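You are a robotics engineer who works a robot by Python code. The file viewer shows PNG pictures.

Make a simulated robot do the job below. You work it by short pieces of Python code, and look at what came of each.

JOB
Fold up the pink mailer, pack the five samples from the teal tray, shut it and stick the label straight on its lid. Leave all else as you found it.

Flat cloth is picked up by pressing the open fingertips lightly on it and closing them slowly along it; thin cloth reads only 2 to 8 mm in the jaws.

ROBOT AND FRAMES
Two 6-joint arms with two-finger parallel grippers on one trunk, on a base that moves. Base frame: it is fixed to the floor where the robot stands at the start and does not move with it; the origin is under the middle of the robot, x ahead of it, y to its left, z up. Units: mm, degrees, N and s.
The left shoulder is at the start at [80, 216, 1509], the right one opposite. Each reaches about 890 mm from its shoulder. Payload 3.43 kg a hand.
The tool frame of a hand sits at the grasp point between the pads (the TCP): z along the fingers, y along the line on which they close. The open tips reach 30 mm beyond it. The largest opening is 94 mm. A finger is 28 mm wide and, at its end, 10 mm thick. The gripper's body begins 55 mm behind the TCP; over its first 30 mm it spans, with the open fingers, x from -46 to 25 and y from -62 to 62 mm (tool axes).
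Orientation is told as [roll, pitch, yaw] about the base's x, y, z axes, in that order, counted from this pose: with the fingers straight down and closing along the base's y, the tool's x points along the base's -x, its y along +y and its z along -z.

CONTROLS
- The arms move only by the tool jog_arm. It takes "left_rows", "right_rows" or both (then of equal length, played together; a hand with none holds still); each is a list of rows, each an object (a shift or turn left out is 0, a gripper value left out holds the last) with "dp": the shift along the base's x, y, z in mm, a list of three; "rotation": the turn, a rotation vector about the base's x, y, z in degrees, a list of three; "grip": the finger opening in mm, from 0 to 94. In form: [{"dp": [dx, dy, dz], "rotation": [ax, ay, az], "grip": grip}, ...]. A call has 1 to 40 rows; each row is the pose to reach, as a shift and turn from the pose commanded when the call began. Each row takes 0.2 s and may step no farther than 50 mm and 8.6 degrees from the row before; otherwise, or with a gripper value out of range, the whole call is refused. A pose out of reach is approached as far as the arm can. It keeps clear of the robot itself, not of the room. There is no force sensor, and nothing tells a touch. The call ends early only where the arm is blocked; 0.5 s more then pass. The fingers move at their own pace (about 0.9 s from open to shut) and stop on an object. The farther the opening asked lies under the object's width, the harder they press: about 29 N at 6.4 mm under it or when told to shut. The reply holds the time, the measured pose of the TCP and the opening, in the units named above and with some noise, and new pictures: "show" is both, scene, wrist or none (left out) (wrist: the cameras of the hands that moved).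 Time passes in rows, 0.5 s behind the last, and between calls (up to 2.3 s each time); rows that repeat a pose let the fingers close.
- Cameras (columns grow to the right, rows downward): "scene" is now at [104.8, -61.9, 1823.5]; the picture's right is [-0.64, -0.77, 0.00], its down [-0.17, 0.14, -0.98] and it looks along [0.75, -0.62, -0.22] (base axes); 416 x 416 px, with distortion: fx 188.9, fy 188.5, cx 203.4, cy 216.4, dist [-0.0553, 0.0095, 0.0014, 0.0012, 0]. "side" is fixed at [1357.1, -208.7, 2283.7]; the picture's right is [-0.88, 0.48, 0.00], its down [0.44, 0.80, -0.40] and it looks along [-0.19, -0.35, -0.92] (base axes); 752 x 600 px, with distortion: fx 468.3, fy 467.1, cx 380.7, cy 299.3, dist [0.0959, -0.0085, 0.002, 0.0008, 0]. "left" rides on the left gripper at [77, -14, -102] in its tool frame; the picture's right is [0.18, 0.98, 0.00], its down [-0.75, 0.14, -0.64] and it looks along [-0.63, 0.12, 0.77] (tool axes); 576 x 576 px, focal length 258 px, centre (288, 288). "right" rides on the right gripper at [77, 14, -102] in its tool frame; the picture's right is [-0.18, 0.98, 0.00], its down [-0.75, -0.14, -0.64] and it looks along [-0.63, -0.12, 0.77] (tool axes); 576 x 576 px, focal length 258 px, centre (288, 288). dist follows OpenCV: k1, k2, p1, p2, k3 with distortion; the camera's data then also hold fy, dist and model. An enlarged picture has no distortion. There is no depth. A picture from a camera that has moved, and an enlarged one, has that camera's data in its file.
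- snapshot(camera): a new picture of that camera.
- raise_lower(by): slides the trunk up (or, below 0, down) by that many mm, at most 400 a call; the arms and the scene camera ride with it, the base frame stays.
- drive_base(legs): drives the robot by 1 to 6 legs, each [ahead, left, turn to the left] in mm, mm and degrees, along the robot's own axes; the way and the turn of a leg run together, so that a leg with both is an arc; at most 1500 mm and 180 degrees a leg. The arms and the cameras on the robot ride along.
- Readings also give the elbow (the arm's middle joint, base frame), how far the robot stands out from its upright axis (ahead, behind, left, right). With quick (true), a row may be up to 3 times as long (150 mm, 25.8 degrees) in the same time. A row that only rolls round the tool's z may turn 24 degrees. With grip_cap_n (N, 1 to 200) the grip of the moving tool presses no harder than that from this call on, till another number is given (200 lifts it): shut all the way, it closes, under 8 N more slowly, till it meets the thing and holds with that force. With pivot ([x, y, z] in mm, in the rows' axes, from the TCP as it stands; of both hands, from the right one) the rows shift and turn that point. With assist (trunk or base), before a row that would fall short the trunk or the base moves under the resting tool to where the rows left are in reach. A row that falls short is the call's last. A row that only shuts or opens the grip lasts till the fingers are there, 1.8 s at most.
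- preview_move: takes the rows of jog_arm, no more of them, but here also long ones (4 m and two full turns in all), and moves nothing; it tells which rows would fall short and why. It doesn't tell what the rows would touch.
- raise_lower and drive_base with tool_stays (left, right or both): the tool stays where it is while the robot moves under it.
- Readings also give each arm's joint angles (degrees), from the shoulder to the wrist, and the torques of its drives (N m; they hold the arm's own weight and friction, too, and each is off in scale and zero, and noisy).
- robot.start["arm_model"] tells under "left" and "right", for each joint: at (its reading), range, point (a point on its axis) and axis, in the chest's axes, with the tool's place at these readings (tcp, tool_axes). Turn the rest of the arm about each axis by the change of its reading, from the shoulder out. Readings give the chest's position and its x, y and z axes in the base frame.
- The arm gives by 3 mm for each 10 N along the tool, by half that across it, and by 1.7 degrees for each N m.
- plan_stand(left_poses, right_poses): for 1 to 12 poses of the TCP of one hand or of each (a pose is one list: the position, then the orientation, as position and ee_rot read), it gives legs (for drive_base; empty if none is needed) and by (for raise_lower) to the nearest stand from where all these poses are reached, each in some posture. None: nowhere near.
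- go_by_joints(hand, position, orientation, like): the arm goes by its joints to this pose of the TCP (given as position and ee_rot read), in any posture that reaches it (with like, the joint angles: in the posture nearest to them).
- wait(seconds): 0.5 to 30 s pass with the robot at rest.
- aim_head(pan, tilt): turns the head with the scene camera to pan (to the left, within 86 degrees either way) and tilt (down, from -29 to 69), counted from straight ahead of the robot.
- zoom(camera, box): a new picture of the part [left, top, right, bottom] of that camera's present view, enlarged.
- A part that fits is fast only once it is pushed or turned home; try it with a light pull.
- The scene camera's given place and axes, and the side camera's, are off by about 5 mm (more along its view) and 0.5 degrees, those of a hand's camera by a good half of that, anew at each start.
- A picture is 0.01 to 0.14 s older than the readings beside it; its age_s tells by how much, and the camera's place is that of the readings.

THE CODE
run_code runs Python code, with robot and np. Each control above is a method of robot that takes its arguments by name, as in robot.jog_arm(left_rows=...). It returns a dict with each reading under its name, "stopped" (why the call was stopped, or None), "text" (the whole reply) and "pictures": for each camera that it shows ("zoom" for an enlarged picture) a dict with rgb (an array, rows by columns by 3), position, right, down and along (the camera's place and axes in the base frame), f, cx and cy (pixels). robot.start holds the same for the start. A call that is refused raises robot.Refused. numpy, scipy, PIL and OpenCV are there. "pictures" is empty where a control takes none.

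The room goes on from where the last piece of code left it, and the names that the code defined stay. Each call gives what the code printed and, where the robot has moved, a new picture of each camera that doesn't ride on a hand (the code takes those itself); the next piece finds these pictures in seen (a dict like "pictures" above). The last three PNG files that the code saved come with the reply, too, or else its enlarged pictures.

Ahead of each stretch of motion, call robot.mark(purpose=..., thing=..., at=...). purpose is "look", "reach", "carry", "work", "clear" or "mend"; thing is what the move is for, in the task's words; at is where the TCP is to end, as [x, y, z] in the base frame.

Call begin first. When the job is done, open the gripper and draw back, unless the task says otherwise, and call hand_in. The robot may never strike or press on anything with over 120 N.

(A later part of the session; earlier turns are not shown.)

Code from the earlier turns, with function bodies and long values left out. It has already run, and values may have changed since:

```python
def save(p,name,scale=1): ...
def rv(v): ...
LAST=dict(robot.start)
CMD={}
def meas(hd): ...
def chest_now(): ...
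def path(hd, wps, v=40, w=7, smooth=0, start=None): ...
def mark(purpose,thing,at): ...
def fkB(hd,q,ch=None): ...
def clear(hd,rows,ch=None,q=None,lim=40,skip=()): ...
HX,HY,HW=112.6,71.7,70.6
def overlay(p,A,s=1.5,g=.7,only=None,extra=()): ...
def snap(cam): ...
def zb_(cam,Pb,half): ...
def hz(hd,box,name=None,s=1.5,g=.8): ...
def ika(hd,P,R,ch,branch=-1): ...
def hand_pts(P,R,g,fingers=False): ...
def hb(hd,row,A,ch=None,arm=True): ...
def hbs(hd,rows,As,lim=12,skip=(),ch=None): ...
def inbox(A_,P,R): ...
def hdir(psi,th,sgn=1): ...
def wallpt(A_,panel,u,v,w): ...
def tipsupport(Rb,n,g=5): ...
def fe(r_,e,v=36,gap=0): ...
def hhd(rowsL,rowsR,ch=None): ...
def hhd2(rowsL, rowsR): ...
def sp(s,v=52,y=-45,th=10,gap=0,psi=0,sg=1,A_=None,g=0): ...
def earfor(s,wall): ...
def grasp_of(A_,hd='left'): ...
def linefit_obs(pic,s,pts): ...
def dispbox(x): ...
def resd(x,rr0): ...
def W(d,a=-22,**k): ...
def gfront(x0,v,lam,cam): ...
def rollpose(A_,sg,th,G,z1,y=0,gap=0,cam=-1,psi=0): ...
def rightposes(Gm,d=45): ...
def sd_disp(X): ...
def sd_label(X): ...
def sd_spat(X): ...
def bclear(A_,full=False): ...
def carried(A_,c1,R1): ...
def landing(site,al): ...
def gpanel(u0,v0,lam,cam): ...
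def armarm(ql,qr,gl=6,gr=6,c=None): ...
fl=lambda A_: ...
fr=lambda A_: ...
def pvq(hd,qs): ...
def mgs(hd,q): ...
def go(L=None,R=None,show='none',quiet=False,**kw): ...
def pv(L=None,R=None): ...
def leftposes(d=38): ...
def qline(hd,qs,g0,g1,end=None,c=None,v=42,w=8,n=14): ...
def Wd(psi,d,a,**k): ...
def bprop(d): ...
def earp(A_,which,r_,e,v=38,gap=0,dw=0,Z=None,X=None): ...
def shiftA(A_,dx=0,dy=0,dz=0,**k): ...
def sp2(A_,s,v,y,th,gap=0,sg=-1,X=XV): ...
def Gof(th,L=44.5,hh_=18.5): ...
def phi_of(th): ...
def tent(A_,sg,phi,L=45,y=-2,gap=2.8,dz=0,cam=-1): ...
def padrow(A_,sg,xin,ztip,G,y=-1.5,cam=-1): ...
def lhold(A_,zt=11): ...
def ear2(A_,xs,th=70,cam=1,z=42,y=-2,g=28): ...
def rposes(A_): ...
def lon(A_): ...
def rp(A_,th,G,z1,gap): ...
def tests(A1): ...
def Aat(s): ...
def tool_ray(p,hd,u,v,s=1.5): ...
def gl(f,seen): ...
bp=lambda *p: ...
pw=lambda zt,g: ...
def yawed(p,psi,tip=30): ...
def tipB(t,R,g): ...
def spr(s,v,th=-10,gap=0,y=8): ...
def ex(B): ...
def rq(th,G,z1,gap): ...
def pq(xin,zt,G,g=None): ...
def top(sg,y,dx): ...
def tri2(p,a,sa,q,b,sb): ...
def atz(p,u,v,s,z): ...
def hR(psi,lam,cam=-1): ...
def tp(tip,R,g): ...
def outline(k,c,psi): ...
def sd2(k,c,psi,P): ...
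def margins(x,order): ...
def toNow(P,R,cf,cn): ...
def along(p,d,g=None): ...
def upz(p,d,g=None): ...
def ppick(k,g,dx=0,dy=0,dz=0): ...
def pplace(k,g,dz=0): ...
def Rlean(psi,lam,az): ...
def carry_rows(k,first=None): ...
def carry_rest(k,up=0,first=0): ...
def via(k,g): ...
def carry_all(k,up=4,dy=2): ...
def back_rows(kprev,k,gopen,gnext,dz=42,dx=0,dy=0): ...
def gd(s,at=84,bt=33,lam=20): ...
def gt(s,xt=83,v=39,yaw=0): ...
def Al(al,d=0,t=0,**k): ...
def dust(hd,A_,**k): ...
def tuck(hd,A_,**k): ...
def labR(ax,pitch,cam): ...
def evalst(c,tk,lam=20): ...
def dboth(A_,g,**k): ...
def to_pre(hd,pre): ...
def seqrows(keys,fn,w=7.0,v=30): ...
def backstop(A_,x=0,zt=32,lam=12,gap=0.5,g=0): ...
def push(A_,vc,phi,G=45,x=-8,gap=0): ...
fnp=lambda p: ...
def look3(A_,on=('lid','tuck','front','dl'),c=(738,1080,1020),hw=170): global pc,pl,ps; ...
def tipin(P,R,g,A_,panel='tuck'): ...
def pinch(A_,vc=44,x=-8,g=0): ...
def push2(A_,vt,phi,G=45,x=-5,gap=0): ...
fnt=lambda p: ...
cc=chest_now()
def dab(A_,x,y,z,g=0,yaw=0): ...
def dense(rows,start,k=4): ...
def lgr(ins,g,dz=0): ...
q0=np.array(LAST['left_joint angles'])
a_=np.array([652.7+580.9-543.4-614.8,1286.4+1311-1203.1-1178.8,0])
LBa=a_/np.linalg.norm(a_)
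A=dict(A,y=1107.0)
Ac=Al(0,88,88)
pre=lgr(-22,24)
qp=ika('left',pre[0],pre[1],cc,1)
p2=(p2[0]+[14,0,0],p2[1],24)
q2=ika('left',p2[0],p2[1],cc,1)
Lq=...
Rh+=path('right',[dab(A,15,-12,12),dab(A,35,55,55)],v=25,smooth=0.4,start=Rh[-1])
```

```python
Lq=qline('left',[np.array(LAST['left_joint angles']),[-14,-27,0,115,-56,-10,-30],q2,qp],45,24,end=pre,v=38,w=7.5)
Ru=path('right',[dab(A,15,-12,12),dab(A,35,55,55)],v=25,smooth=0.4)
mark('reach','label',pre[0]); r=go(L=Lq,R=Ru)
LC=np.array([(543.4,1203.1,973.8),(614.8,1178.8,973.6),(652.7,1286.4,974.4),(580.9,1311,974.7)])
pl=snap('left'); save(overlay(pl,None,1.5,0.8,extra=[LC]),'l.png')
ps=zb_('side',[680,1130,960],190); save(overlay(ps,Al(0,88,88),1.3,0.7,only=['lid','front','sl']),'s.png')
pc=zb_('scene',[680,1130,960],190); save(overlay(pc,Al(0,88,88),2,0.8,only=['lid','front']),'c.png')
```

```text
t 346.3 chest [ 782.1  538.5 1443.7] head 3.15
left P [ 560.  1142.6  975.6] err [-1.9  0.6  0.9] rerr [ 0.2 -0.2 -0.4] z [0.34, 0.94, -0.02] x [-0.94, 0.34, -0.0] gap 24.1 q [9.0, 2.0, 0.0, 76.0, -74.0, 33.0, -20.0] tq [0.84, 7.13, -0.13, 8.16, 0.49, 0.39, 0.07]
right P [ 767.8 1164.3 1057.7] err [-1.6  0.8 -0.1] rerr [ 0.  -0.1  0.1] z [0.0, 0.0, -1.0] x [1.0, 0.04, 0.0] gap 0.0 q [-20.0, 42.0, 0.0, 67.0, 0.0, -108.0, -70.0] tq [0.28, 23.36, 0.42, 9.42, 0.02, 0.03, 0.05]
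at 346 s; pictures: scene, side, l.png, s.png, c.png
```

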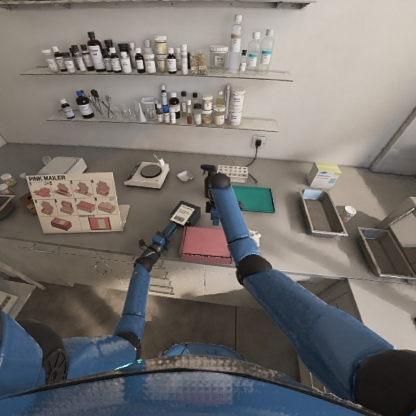

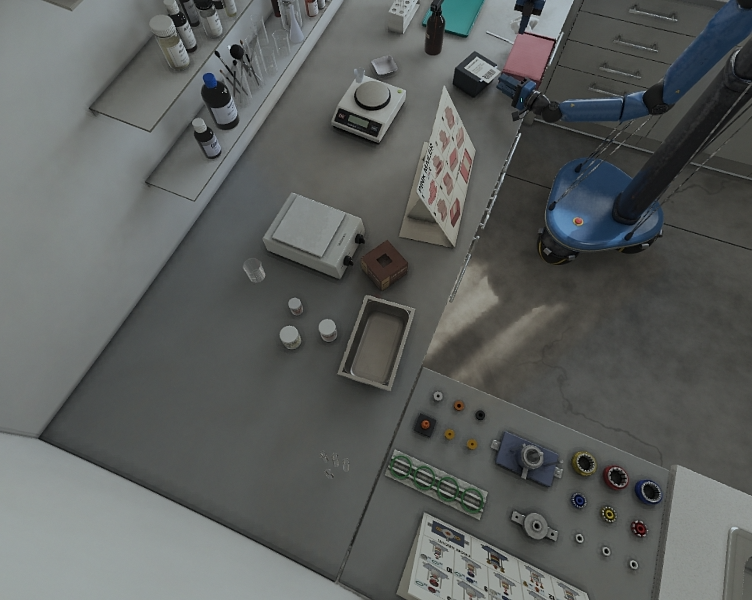

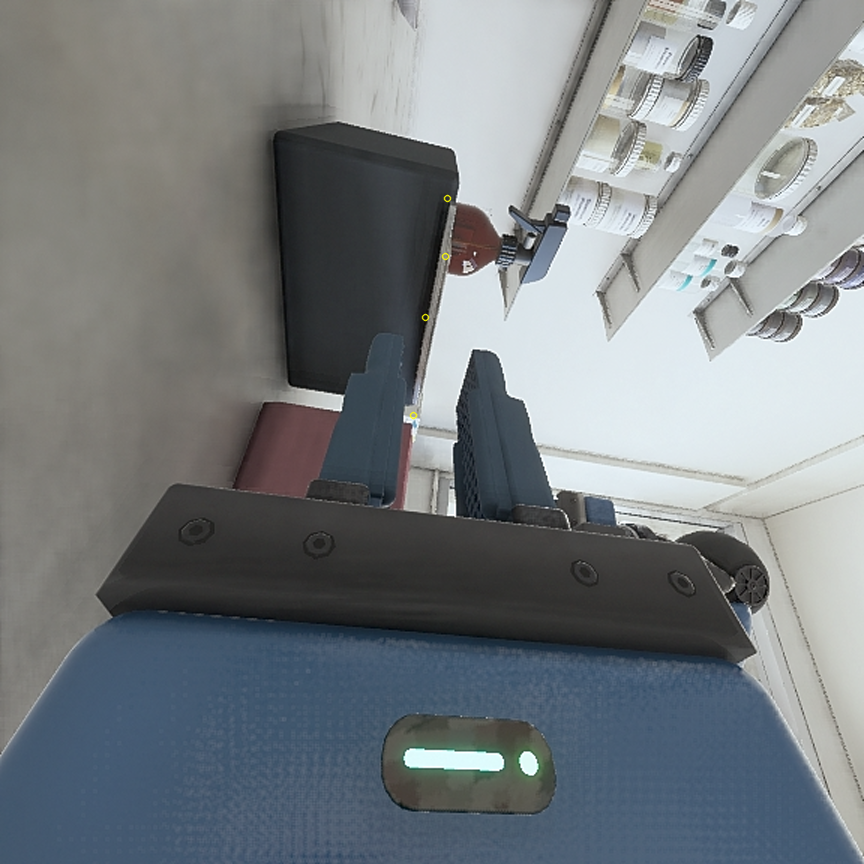

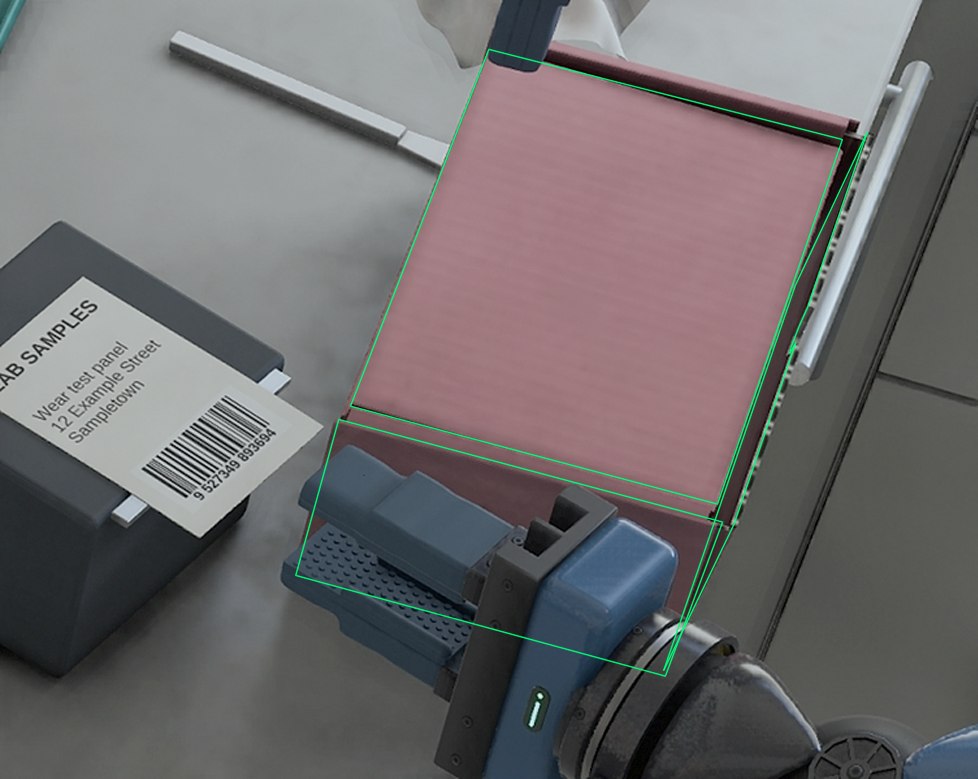

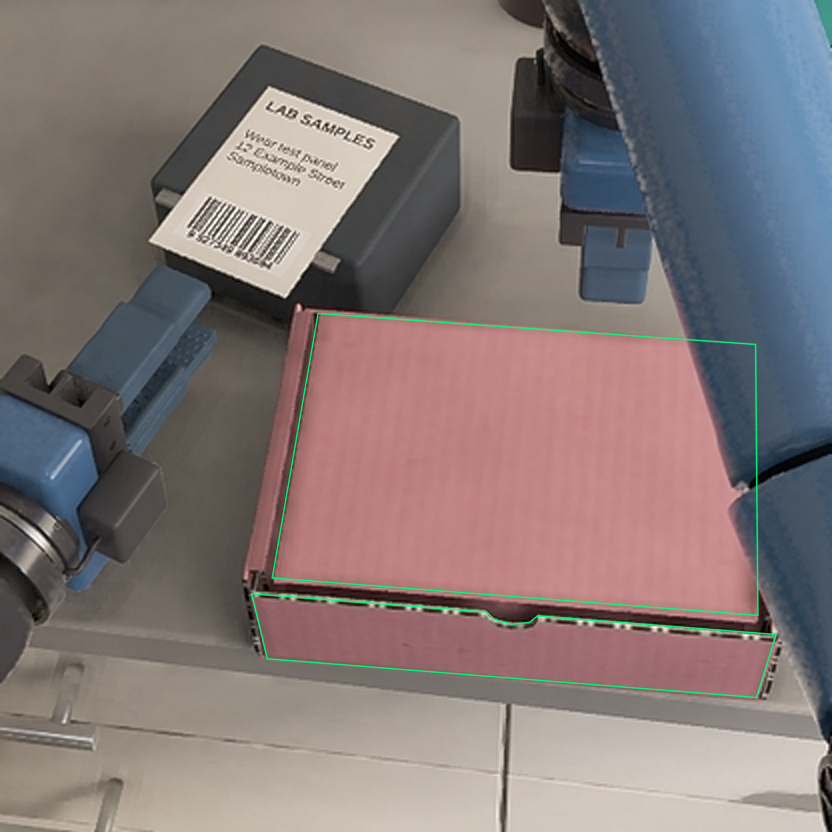

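```python
pz=hz('left',[230,110,370,300],'l0.png'); print(pz['rgb'].shape)
save(overlay(pz,None,1.6,0.8,extra=[LC,LC+[0,0,2.0]]),'l.png')
```

```text
(576, 576, 3)
at 346 s; pictures: l0.png, l.png
```

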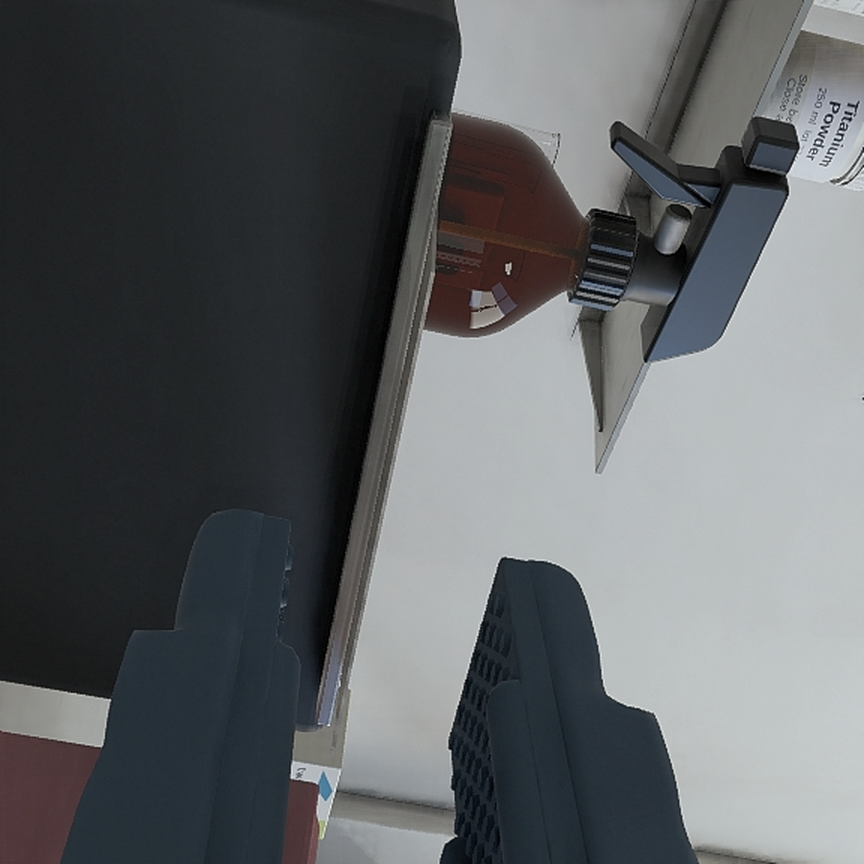

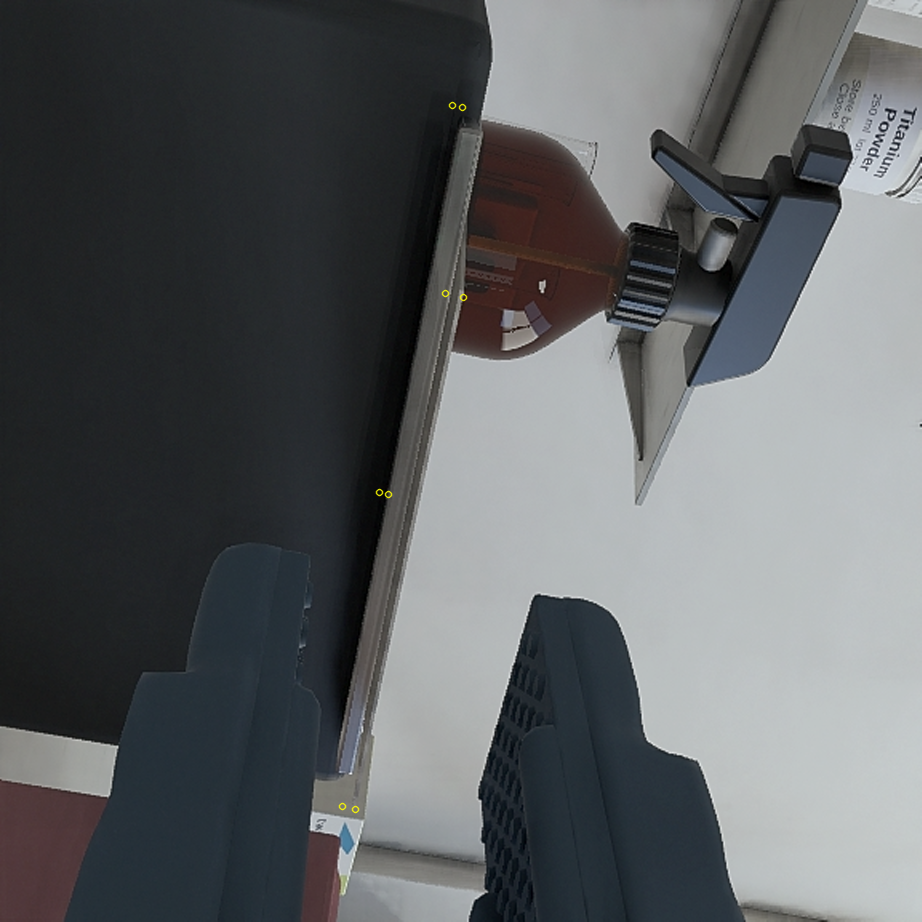

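```python
gl=lgr(17,14); gl=(gl[0]+[1.2,-0.8,0.3],gl[1],14)
Lg=path('left',[gl],v=14)+[(gl[0],gl[1],0)]
mark('reach','label',gl[0]); r=go(L=Lg)
def lookL(c=(600,1220,975),hw=110,ex=()):
    global ps,pc,pl
    ps=zb_('side',list(c),hw); pc=zb_('scene',list(c),hw); pl=snap('left')
    save(overlay(ps,None,1.3,0.7,extra=ex),'s.png',1);save(overlay(pc,None,2,0.8,extra=ex),'c.png',1);save(overlay(pl,None,1.5,0.8,extra=ex),'l.png',1)
lookL(ex=[LC])
```

```text
t 348.0 chest [ 782.1  538.2 1443.7] head 3.14
left P [ 576.  1176.9  976.1] err [-0.1 -1.   1.1] rerr [ 0.1 -0.  -0.3] z [0.34, 0.94, -0.02] x [-0.94, 0.34, -0.0] gap 0.3 q [5.0, 7.0, 0.0, 70.0, -69.0, 30.0, -24.0] tq [0.51, 8.43, -0.35, 6.96, 0.4, 0.36, -0.04]
right P [ 767.9 1164.1 1057.8] err [-1.5  0.6 -0. ] rerr [ 0.  -0.1  0.1] z [0.0, 0.0, -1.0] x [1.0, 0.04, 0.0] gap 0.0 q [-20.0, 42.0, 0.0, 67.0, 0.0, -108.0, -70.0] tq [0.4, 23.35, 0.57, 9.62, 0.05, 0.07, 0.04]
at 348 s; pictures: scene, side, s.png, c.png, l.png
```

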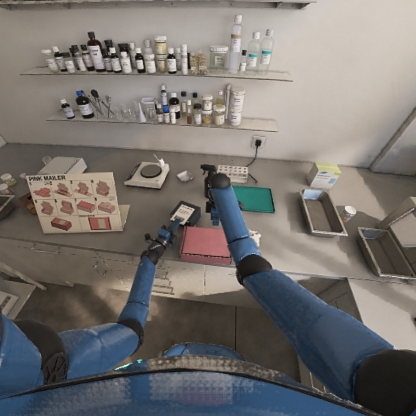

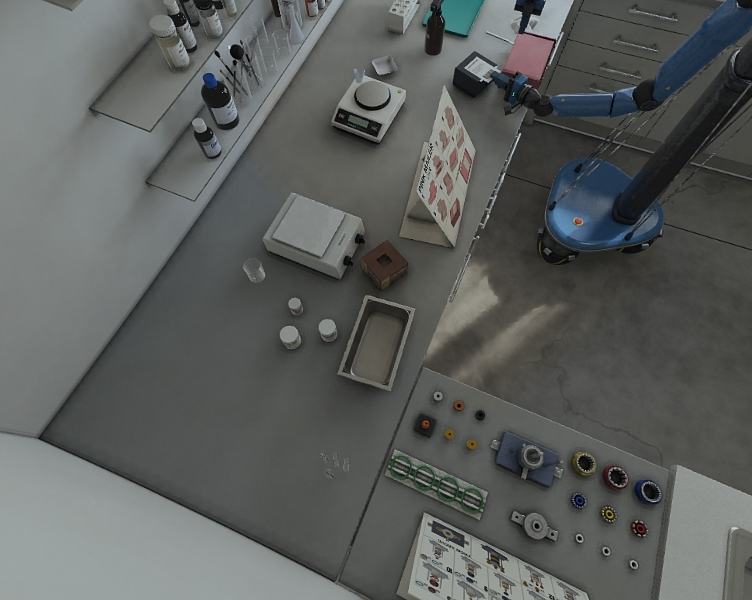

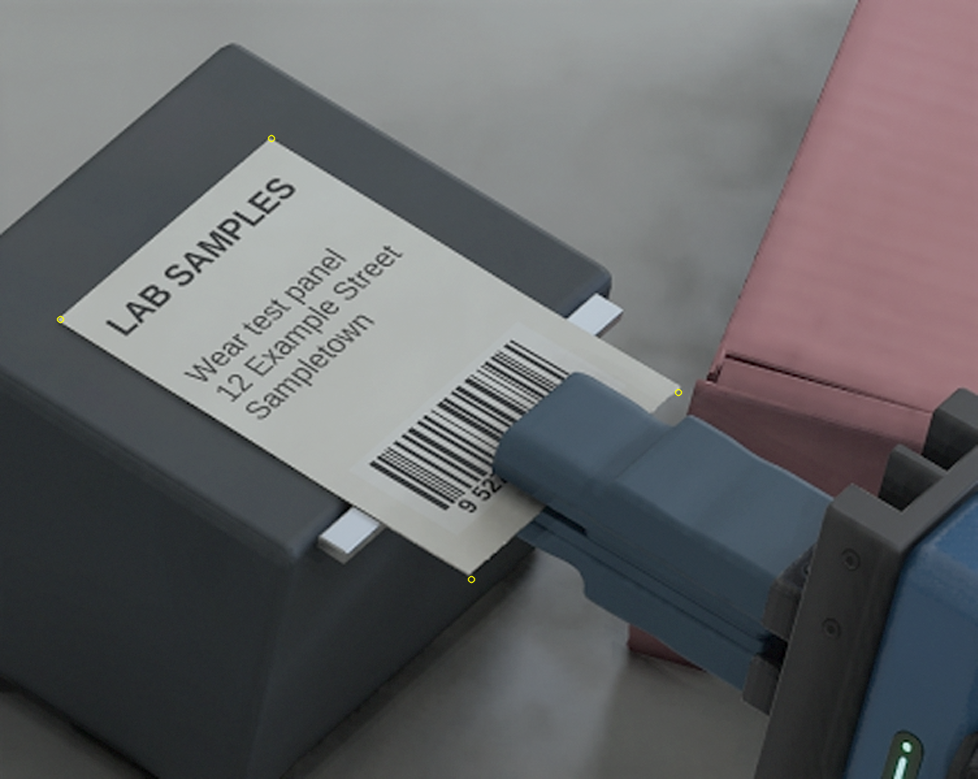

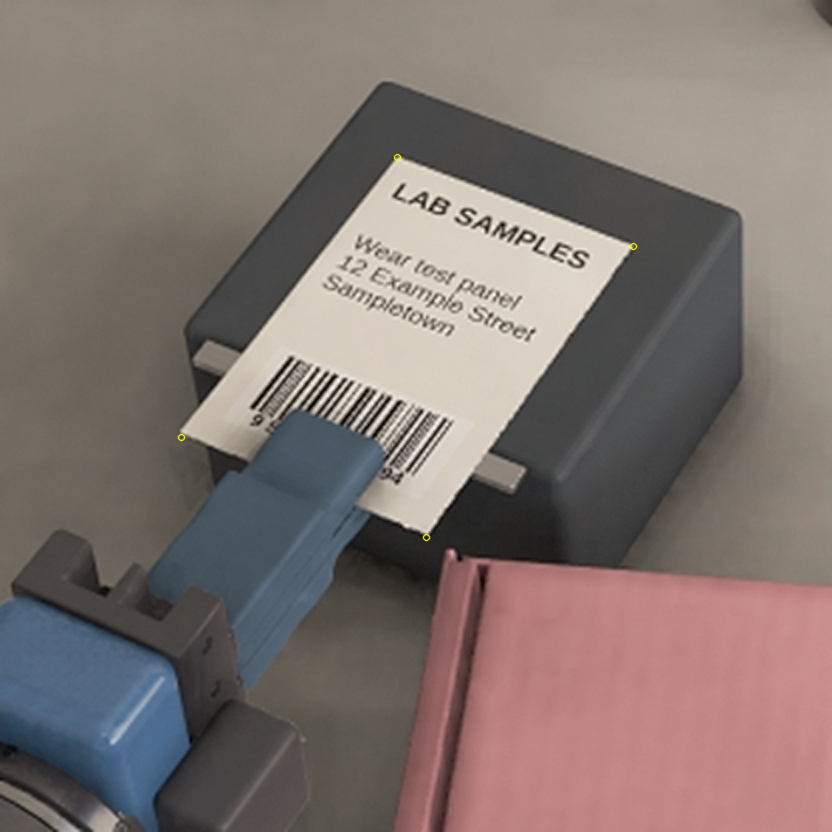

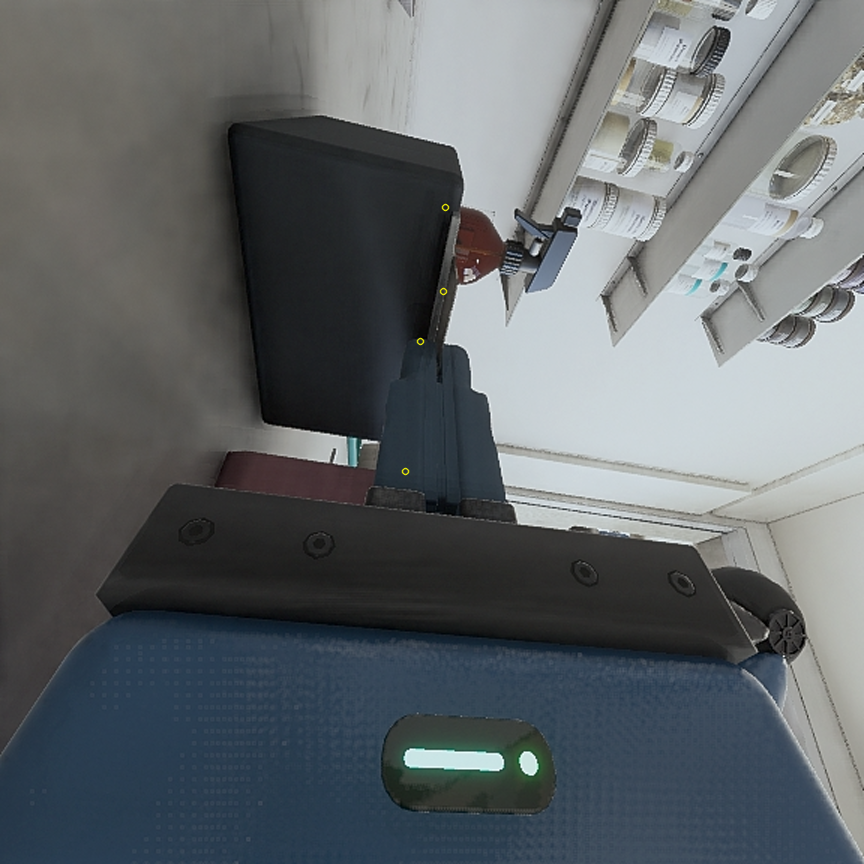

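```python
m=meas('left'); LCg=LC.copy(); LCg[:,2]=975.6; LT=(LCg-m[0])@m[1]; print(LT.round(1))
P_,R_=CMD['left']
Lu=[(P_+[0,0,5],R_,0),(P_+[0,0,13]-LBa*1,R_,0),(P_+[0,0,24]-LBa*4,R_,0)]
mark('work','label',Lu[-1][0]); r=go(L=Lu)
def LCn(): m=meas('left'); return m[0]+LT@m[1].T
lookL(ex=[LCn()])
```

```text
[[ 39.5  -0.2  13.8]
 [-36.   -0.1  14.8]
 [-35.6   2.6 128.9]
 [ 40.3   2.6 128. ]]
t 349.2 chest [ 782.2  538.6 1443.7] head 3.15
left P [ 575.3 1175.2 1000.8] err [0.6 1.1 1.8] rerr [ 0.  -0.2 -0.2] z [0.33, 0.94, -0.02] x [-0.94, 0.33, -0.0] gap 0.2 q [6.0, 5.0, 0.0, 77.0, -78.0, 29.0, -14.0] tq [0.49, 7.96, -0.24, 7.98, 0.41, 0.35, -0.05]
right P [ 767.8 1164.3 1057.7] err [-1.5  0.9 -0.1] rerr [ 0.  -0.1  0.1] z [0.0, 0.0, -1.0] x [1.0, 0.04, 0.0] gap 0.0 q [-20.0, 42.0, 0.0, 67.0, 0.0, -108.0, -70.0] tq [0.37, 23.04, 0.53, 9.73, 0.04, 0.07, 0.06]
at 349 s; pictures: scene, side, s.png, c.png, l.png
```

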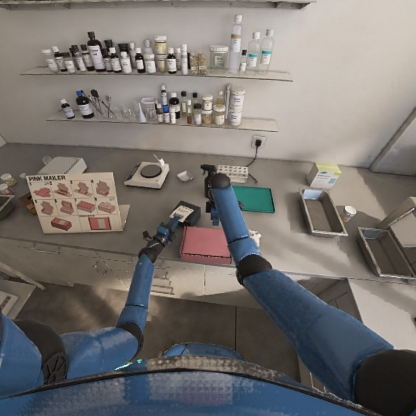

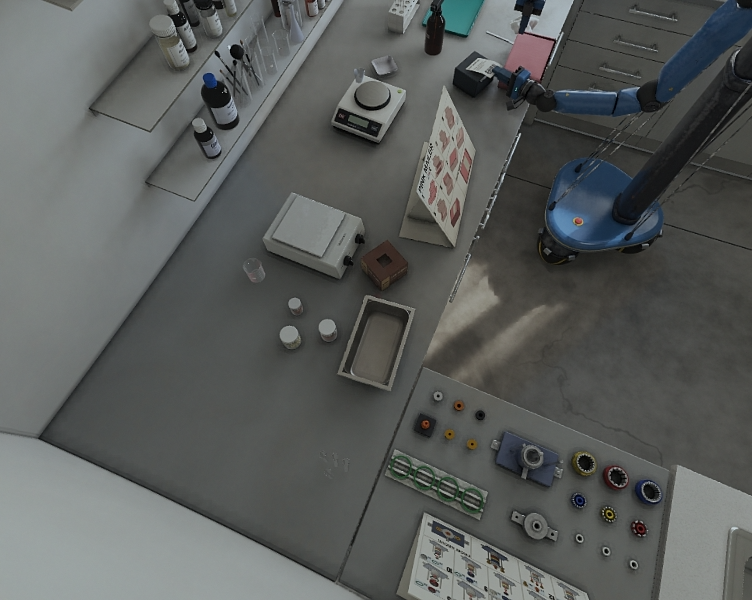

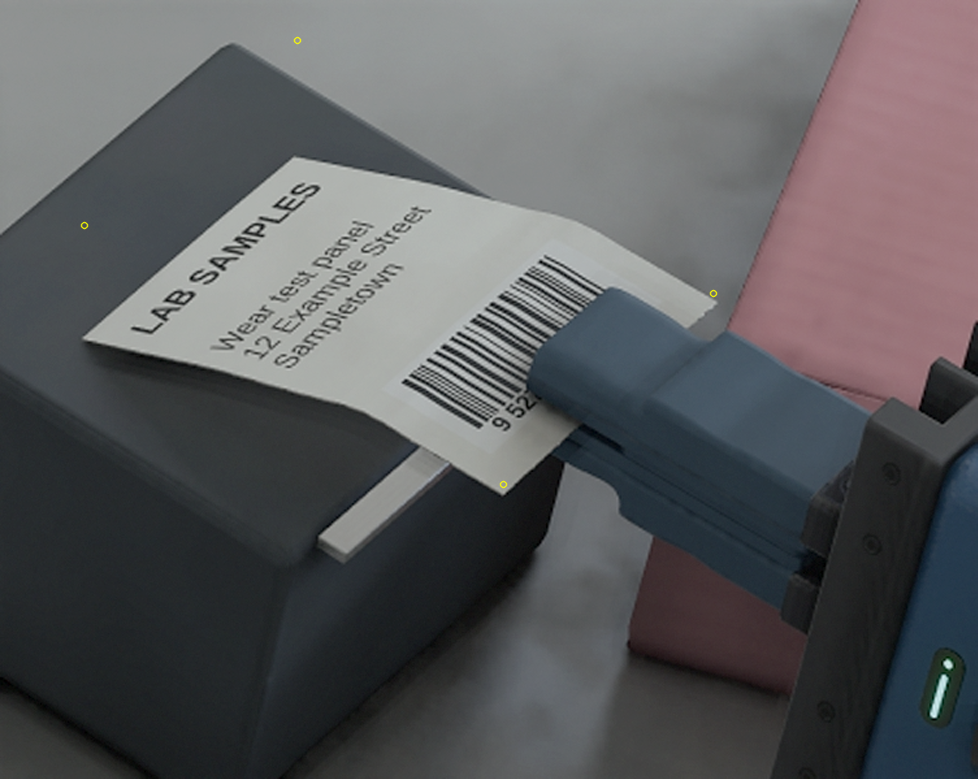

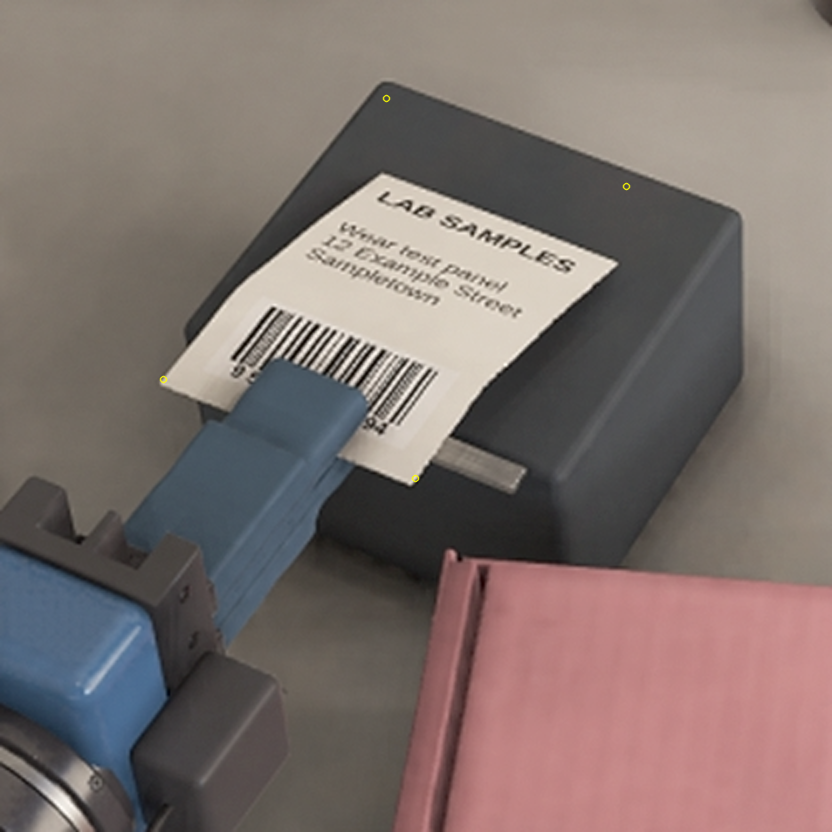

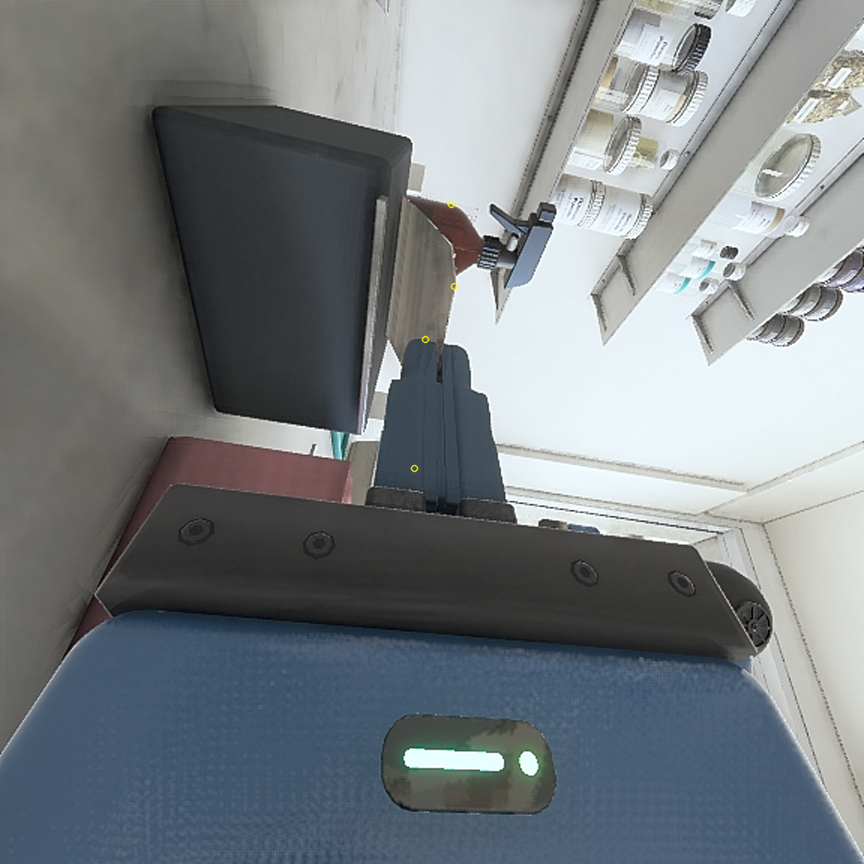

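```python
obs=[(pc,2,487,560,'lid',-102.5,0)]
pa=zb_('side',[738,1105,965],125); pb=zb_('scene',[738,1105,965],135); prr=snap('right')
Ac=Al(-1.5,88,86)
save(overlay(pa,Ac,1.3,0.7,only=['lid','front']),'s.png'); save(overlay(pb,Ac,2.2,0.8,only=['lid','front']),'c.png'); save(overlay(prr,Ac,1.5,0.8,only=['lid','front']),'r.png')
```

```text
at 349 s; pictures: s.png, c.png, r.png
```

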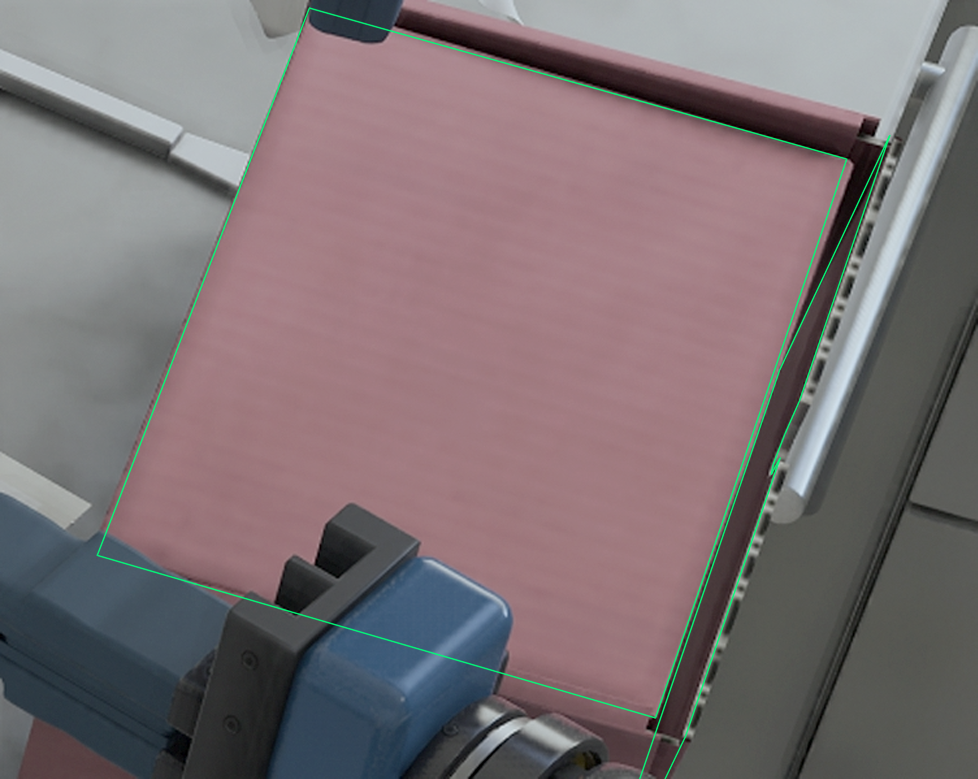

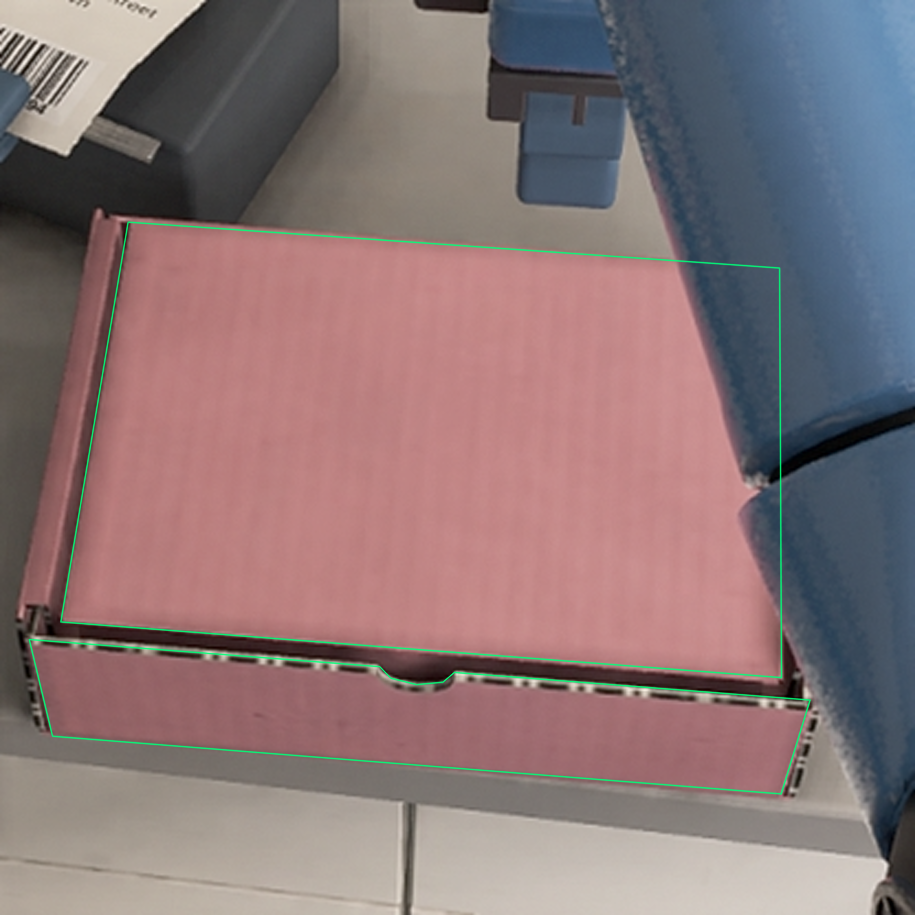

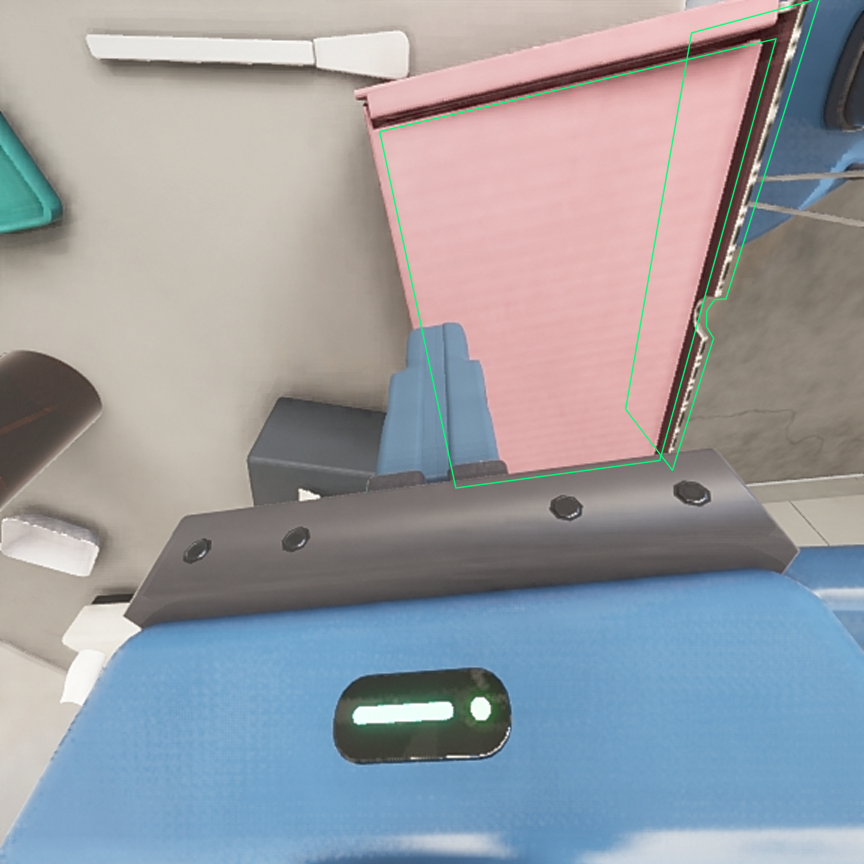

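```python
cc=chest_now()
def layp(y,z,pitch,x=20,yaw=0,g=0):
    """left fingertips' middle at box x(label centre),y; z above the shut lid's nominal top"""
    R_=rv([0,0,yaw])@labR(np.array([0,1.,0]),pitch,-1); return (*inbox(A,np.array([x+2,y,HW+1.25+z])-R_[:,2]*30,R_),g)
hov=layp(-30,62,0)
q0=np.array(LAST['left_joint angles']); qh=ika('left',hov[0],hov[1],cc,-1); print(np.round(qh),hov[0])
P_,R_=CMD['left']; u1=(P_+[0,0,30]-LBa*12,R_,0); q1=ika('left',u1[0],u1[1],cc,1); print(np.round(q1))
def labpts(r_,dro):
    out=[]
    for x in(-36,40):
        p=np.array([x,0,14.]);a=0
        for k,da in enumerate((0,dro,dro*0.3)):
            a+=np.radians(da); 
            for j in range(2): p=p+19*np.array([0,-np.sin(a),np.cos(a)]); out.append(r_[0]+r_[1]@p)
    return np.array(out)
qm=(q1+qh)/2+np.array([0,-4,0,7,0,0,0])
Lc=qline('left',[q0,q1,qm,qh],0,0,end=hov,v=30,w=6); print(len(Lc),[tuple(r[0].round().astype(int).tolist()) for r in Lc])
Rw=path('right',[dab(A,22,78,62)],v=8)
Hp,rad=hand_pts(*Rw[-1][:2],5,True)
for r_ in Lc:
    X=labpts(r_,35); print(X[[5,11]].round().tolist(), round(float(min((np.linalg.norm(labpts(r_,d)[:,None]-Hp[None],axis=2)-rad).min() for d in(15,25,35)))))
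Q=clear('left',Lc); print(Q.round()[:, [0,1,3,4,5,6]].astype(int).tolist()); hhd2(Lc,Rw); hbs('left',Lc,Ac,lim=30)
```

```text
[-44.  -6.   0.  95. -92. -44.   2.] [ 761.2 1048.  1034.8]
[  6.   2.   0.  85. -89.  29.  -2.]
9 [(571, 1164, 1028), (590, 1151, 1043), (617, 1142, 1049), (645, 1131, 1052), (672, 1118, 1054), (699, 1106, 1053), (723, 1090, 1050), (744, 1070, 1045), (761, 1048, 1035)]
[[640.0, 1254.0, 976.0], [569.0, 1279.0, 976.0]] 117
[[657.0, 1245.0, 994.0], [584.0, 1268.0, 994.0]] 95
[[680.0, 1239.0, 1001.0], [607.0, 1259.0, 1002.0]] 69
[[703.0, 1231.0, 1005.0], [629.0, 1247.0, 1006.0]] 44
[[725.0, 1222.0, 1007.0], [650.0, 1234.0, 1007.0]] 20
[[747.0, 1212.0, 1006.0], [671.0, 1221.0, 1006.0]] -1
[[766.0, 1198.0, 1004.0], [690.0, 1203.0, 1003.0]] -2
[[781.0, 1180.0, 997.0], [705.0, 1181.0, 997.0]] 14
[[793.0, 1159.0, 986.0], [717.0, 1156.0, 986.0]] 34
left n 9 ikerr 0.0 jump 12 min [-44.  -6.   0.  85. -91. -44.  -2.] max [  6.   3.   0.  97. -89.  29.   2.] end [-44.  -6.   0.  95. -91. -44.   2.]
  clearances {}
[[6, 3, 85, -89, 29, -2], [2, -1, 90, -90, 23, -1], [-4, -3, 93, -90, 15, -1], [-10, -5, 96, -90, 5, 0], [-17, -6, 97, -90, -4, 0], [-24, -6, 97, -91, -15, 1], [-31, -6, 97, -91, -25, 1], [-38, -6, 96, -91, -35, 2], [-44, -6, 95, -91, -44, 2]]
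   L-R {}
   left to blank {('front', 'body'): (13.8, 6), ('efl', 'body'): (18.9, 3), ('lid', 'body'): (18.4, 3), ('dl', 'body'): (18.7, 3), ('sl', 'body'): (13.7, 2), ('pl', 'body'): (13.7, 2), ('il', 'body'): (14.1, 3), ('tuck', 'body'): (18.5, 6)}
at 349 s; pictures: none, as the robot has not moved
```

```python
Hp,rad=hand_pts(*CMD['right'],5,True)
hov=layp(-34,62,0); qh=ika('left',hov[0],hov[1],cc,-1)
u1=(P_+[0,0,32]-LBa*18,R_,0); q1=ika('left',u1[0],u1[1],cc,1)
for off in ([0,-12,0,18,0,0,0],[0,-14,0,21,0,0,0]):
    qm=(q1+qh)/2+np.array(off); qn=0.2*q1+0.8*qh+np.array(off)*0.65
    Lc=qline('left',[q0,q1,qm,qn,qh],0,0,end=hov,v=30,w=6); print(len(Lc),[tuple(r[0].round().astype(int).tolist()) for r in Lc])
    print([(labpts(r_,35)[5].round().astype(int).tolist(), round(float(min((np.linalg.norm(labpts(r_,d)[:,None]-Hp[None],axis=2)-rad).min() for d in(18,25,35))))) for r_ in Lc])
    Q=clear('left',Lc); hbs('left',dense(Lc,(P_,R_,0)),Ac,lim=22)
hhd2(Lc,[(*CMD['right'],0)]); pv(L=Lc)
```

```text
11 [(568, 1162, 1023), (575, 1146, 1044), (593, 1130, 1057), (611, 1113, 1067), (630, 1095, 1076), (648, 1076, 1084), (670, 1061, 1087), (694, 1053, 1079), (716, 1044, 1066), (739, 1044, 1050), (761, 1044, 1035)]
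[([638, 1252, 971], 139), ([644, 1239, 994], 124), ([659, 1225, 1010], 102), ([675, 1211, 1022], 80), ([690, 1196, 1033], 62), ([704, 1180, 1043], 46), ([721, 1168, 1048], 31), ([740, 1162, 1038], 13), ([757, 1155, 1023], 0), ([774, 1155, 1004], 3), ([793, 1155, 986], 18)]
left n 11 ikerr 0.0 jump 12 min [-45. -15.   0.  85. -91. -44.  -2.] max [  7.   2.   0. 109. -89.  29.   2.] end [-45.  -7.   0.  95. -91. -44.   2.]
  clearances {}
   left to blank {}
11 [(568, 1161, 1025), (576, 1144, 1046), (593, 1126, 1060), (611, 1107, 1072), (629, 1087, 1084), (645, 1065, 1094), (667, 1048, 1098), (692, 1043, 1086), (716, 1038, 1070), (738, 1041, 1052), (761, 1044, 1035)]
[([638, 1251, 972], 138), ([645, 1237, 997], 122), ([660, 1222, 1014], 99), ([675, 1206, 1029], 77), ([689, 1188, 1042], 57), ([702, 1170, 1054], 40), ([718, 1157, 1061], 27), ([738, 1153, 1047], 16), ([755, 1149, 1027], 1), ([773, 1152, 1006], 4), ([793, 1155, 986], 18)]
left n 11 ikerr 0.0 jump 12 min [-45. -16.   0.  85. -91. -44.  -2.] max [  7.   2.   0. 112. -89.  29.   2.] end [-45.  -7.   0.  95. -91. -44.   2.]
  clearances {}
   left to blank {}
   L-R {}
  preview: every row is in reach
at 349 s; pictures: scene, side
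```

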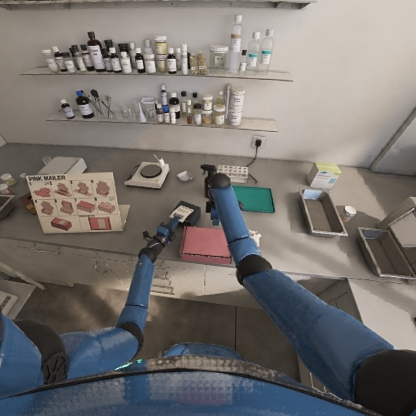

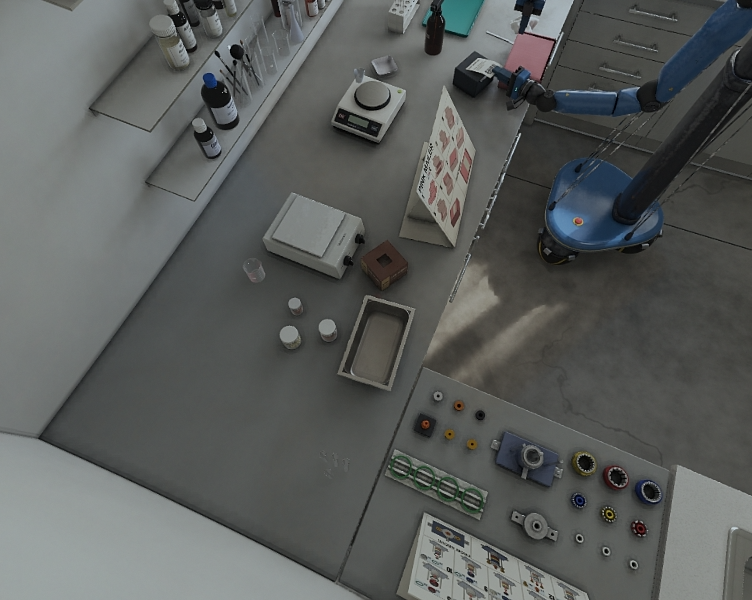

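```python
off=[0,-11,0,15,0,0,0]; qm=(q1+qh)/2+np.array(off); qn=0.2*q1+0.8*qh+np.array(off)*0.65
Lc=qline('left',[q0,q1,qm,qn,qh],0,0,end=hov,v=30,w=6); print(len(Lc),[tuple(r[0].round().astype(int).tolist()) for r in Lc])
mark('carry','label',hov[0]); r=go(L=Lc[:3])
lookL(c=(620,1180,1020),ex=[LCn()])
```

```text
10 [(568, 1162, 1024), (578, 1144, 1043), (598, 1127, 1053), (619, 1109, 1059), (639, 1090, 1064), (660, 1072, 1068), (686, 1061, 1066), (711, 1050, 1058), (736, 1045, 1047), (761, 1044, 1035)]
t 350.3 chest [ 782.5  539.  1444.7] head 3.14
left P [ 596.9 1126.1 1055. ] err [-0.7 -0.9  2.3] rerr [-0.1  0.4 -0.1] z [0.29, 0.96, 0.01] x [-0.96, 0.29, 0.02] gap 0.2 q [2.0, -5.0, 0.0, 96.0, -92.0, 22.0, 2.0] tq [-0.13, 5.62, 0.48, 8.08, 0.36, 0.05, -0.03]
right P [ 768.2 1164.  1058. ] err [-1.2  0.5  0.2] rerr [ 0.  -0.1  0.1] z [0.0, 0.0, -1.0] x [1.0, 0.04, 0.0] gap 0.0 q [-20.0, 42.0, 0.0, 67.0, 0.0, -108.0, -70.0] tq [0.43, 22.51, 0.71, 9.89, 0.08, 0.06, 0.06]
at 350 s; pictures: scene, side, s.png, c.png, l.png
```

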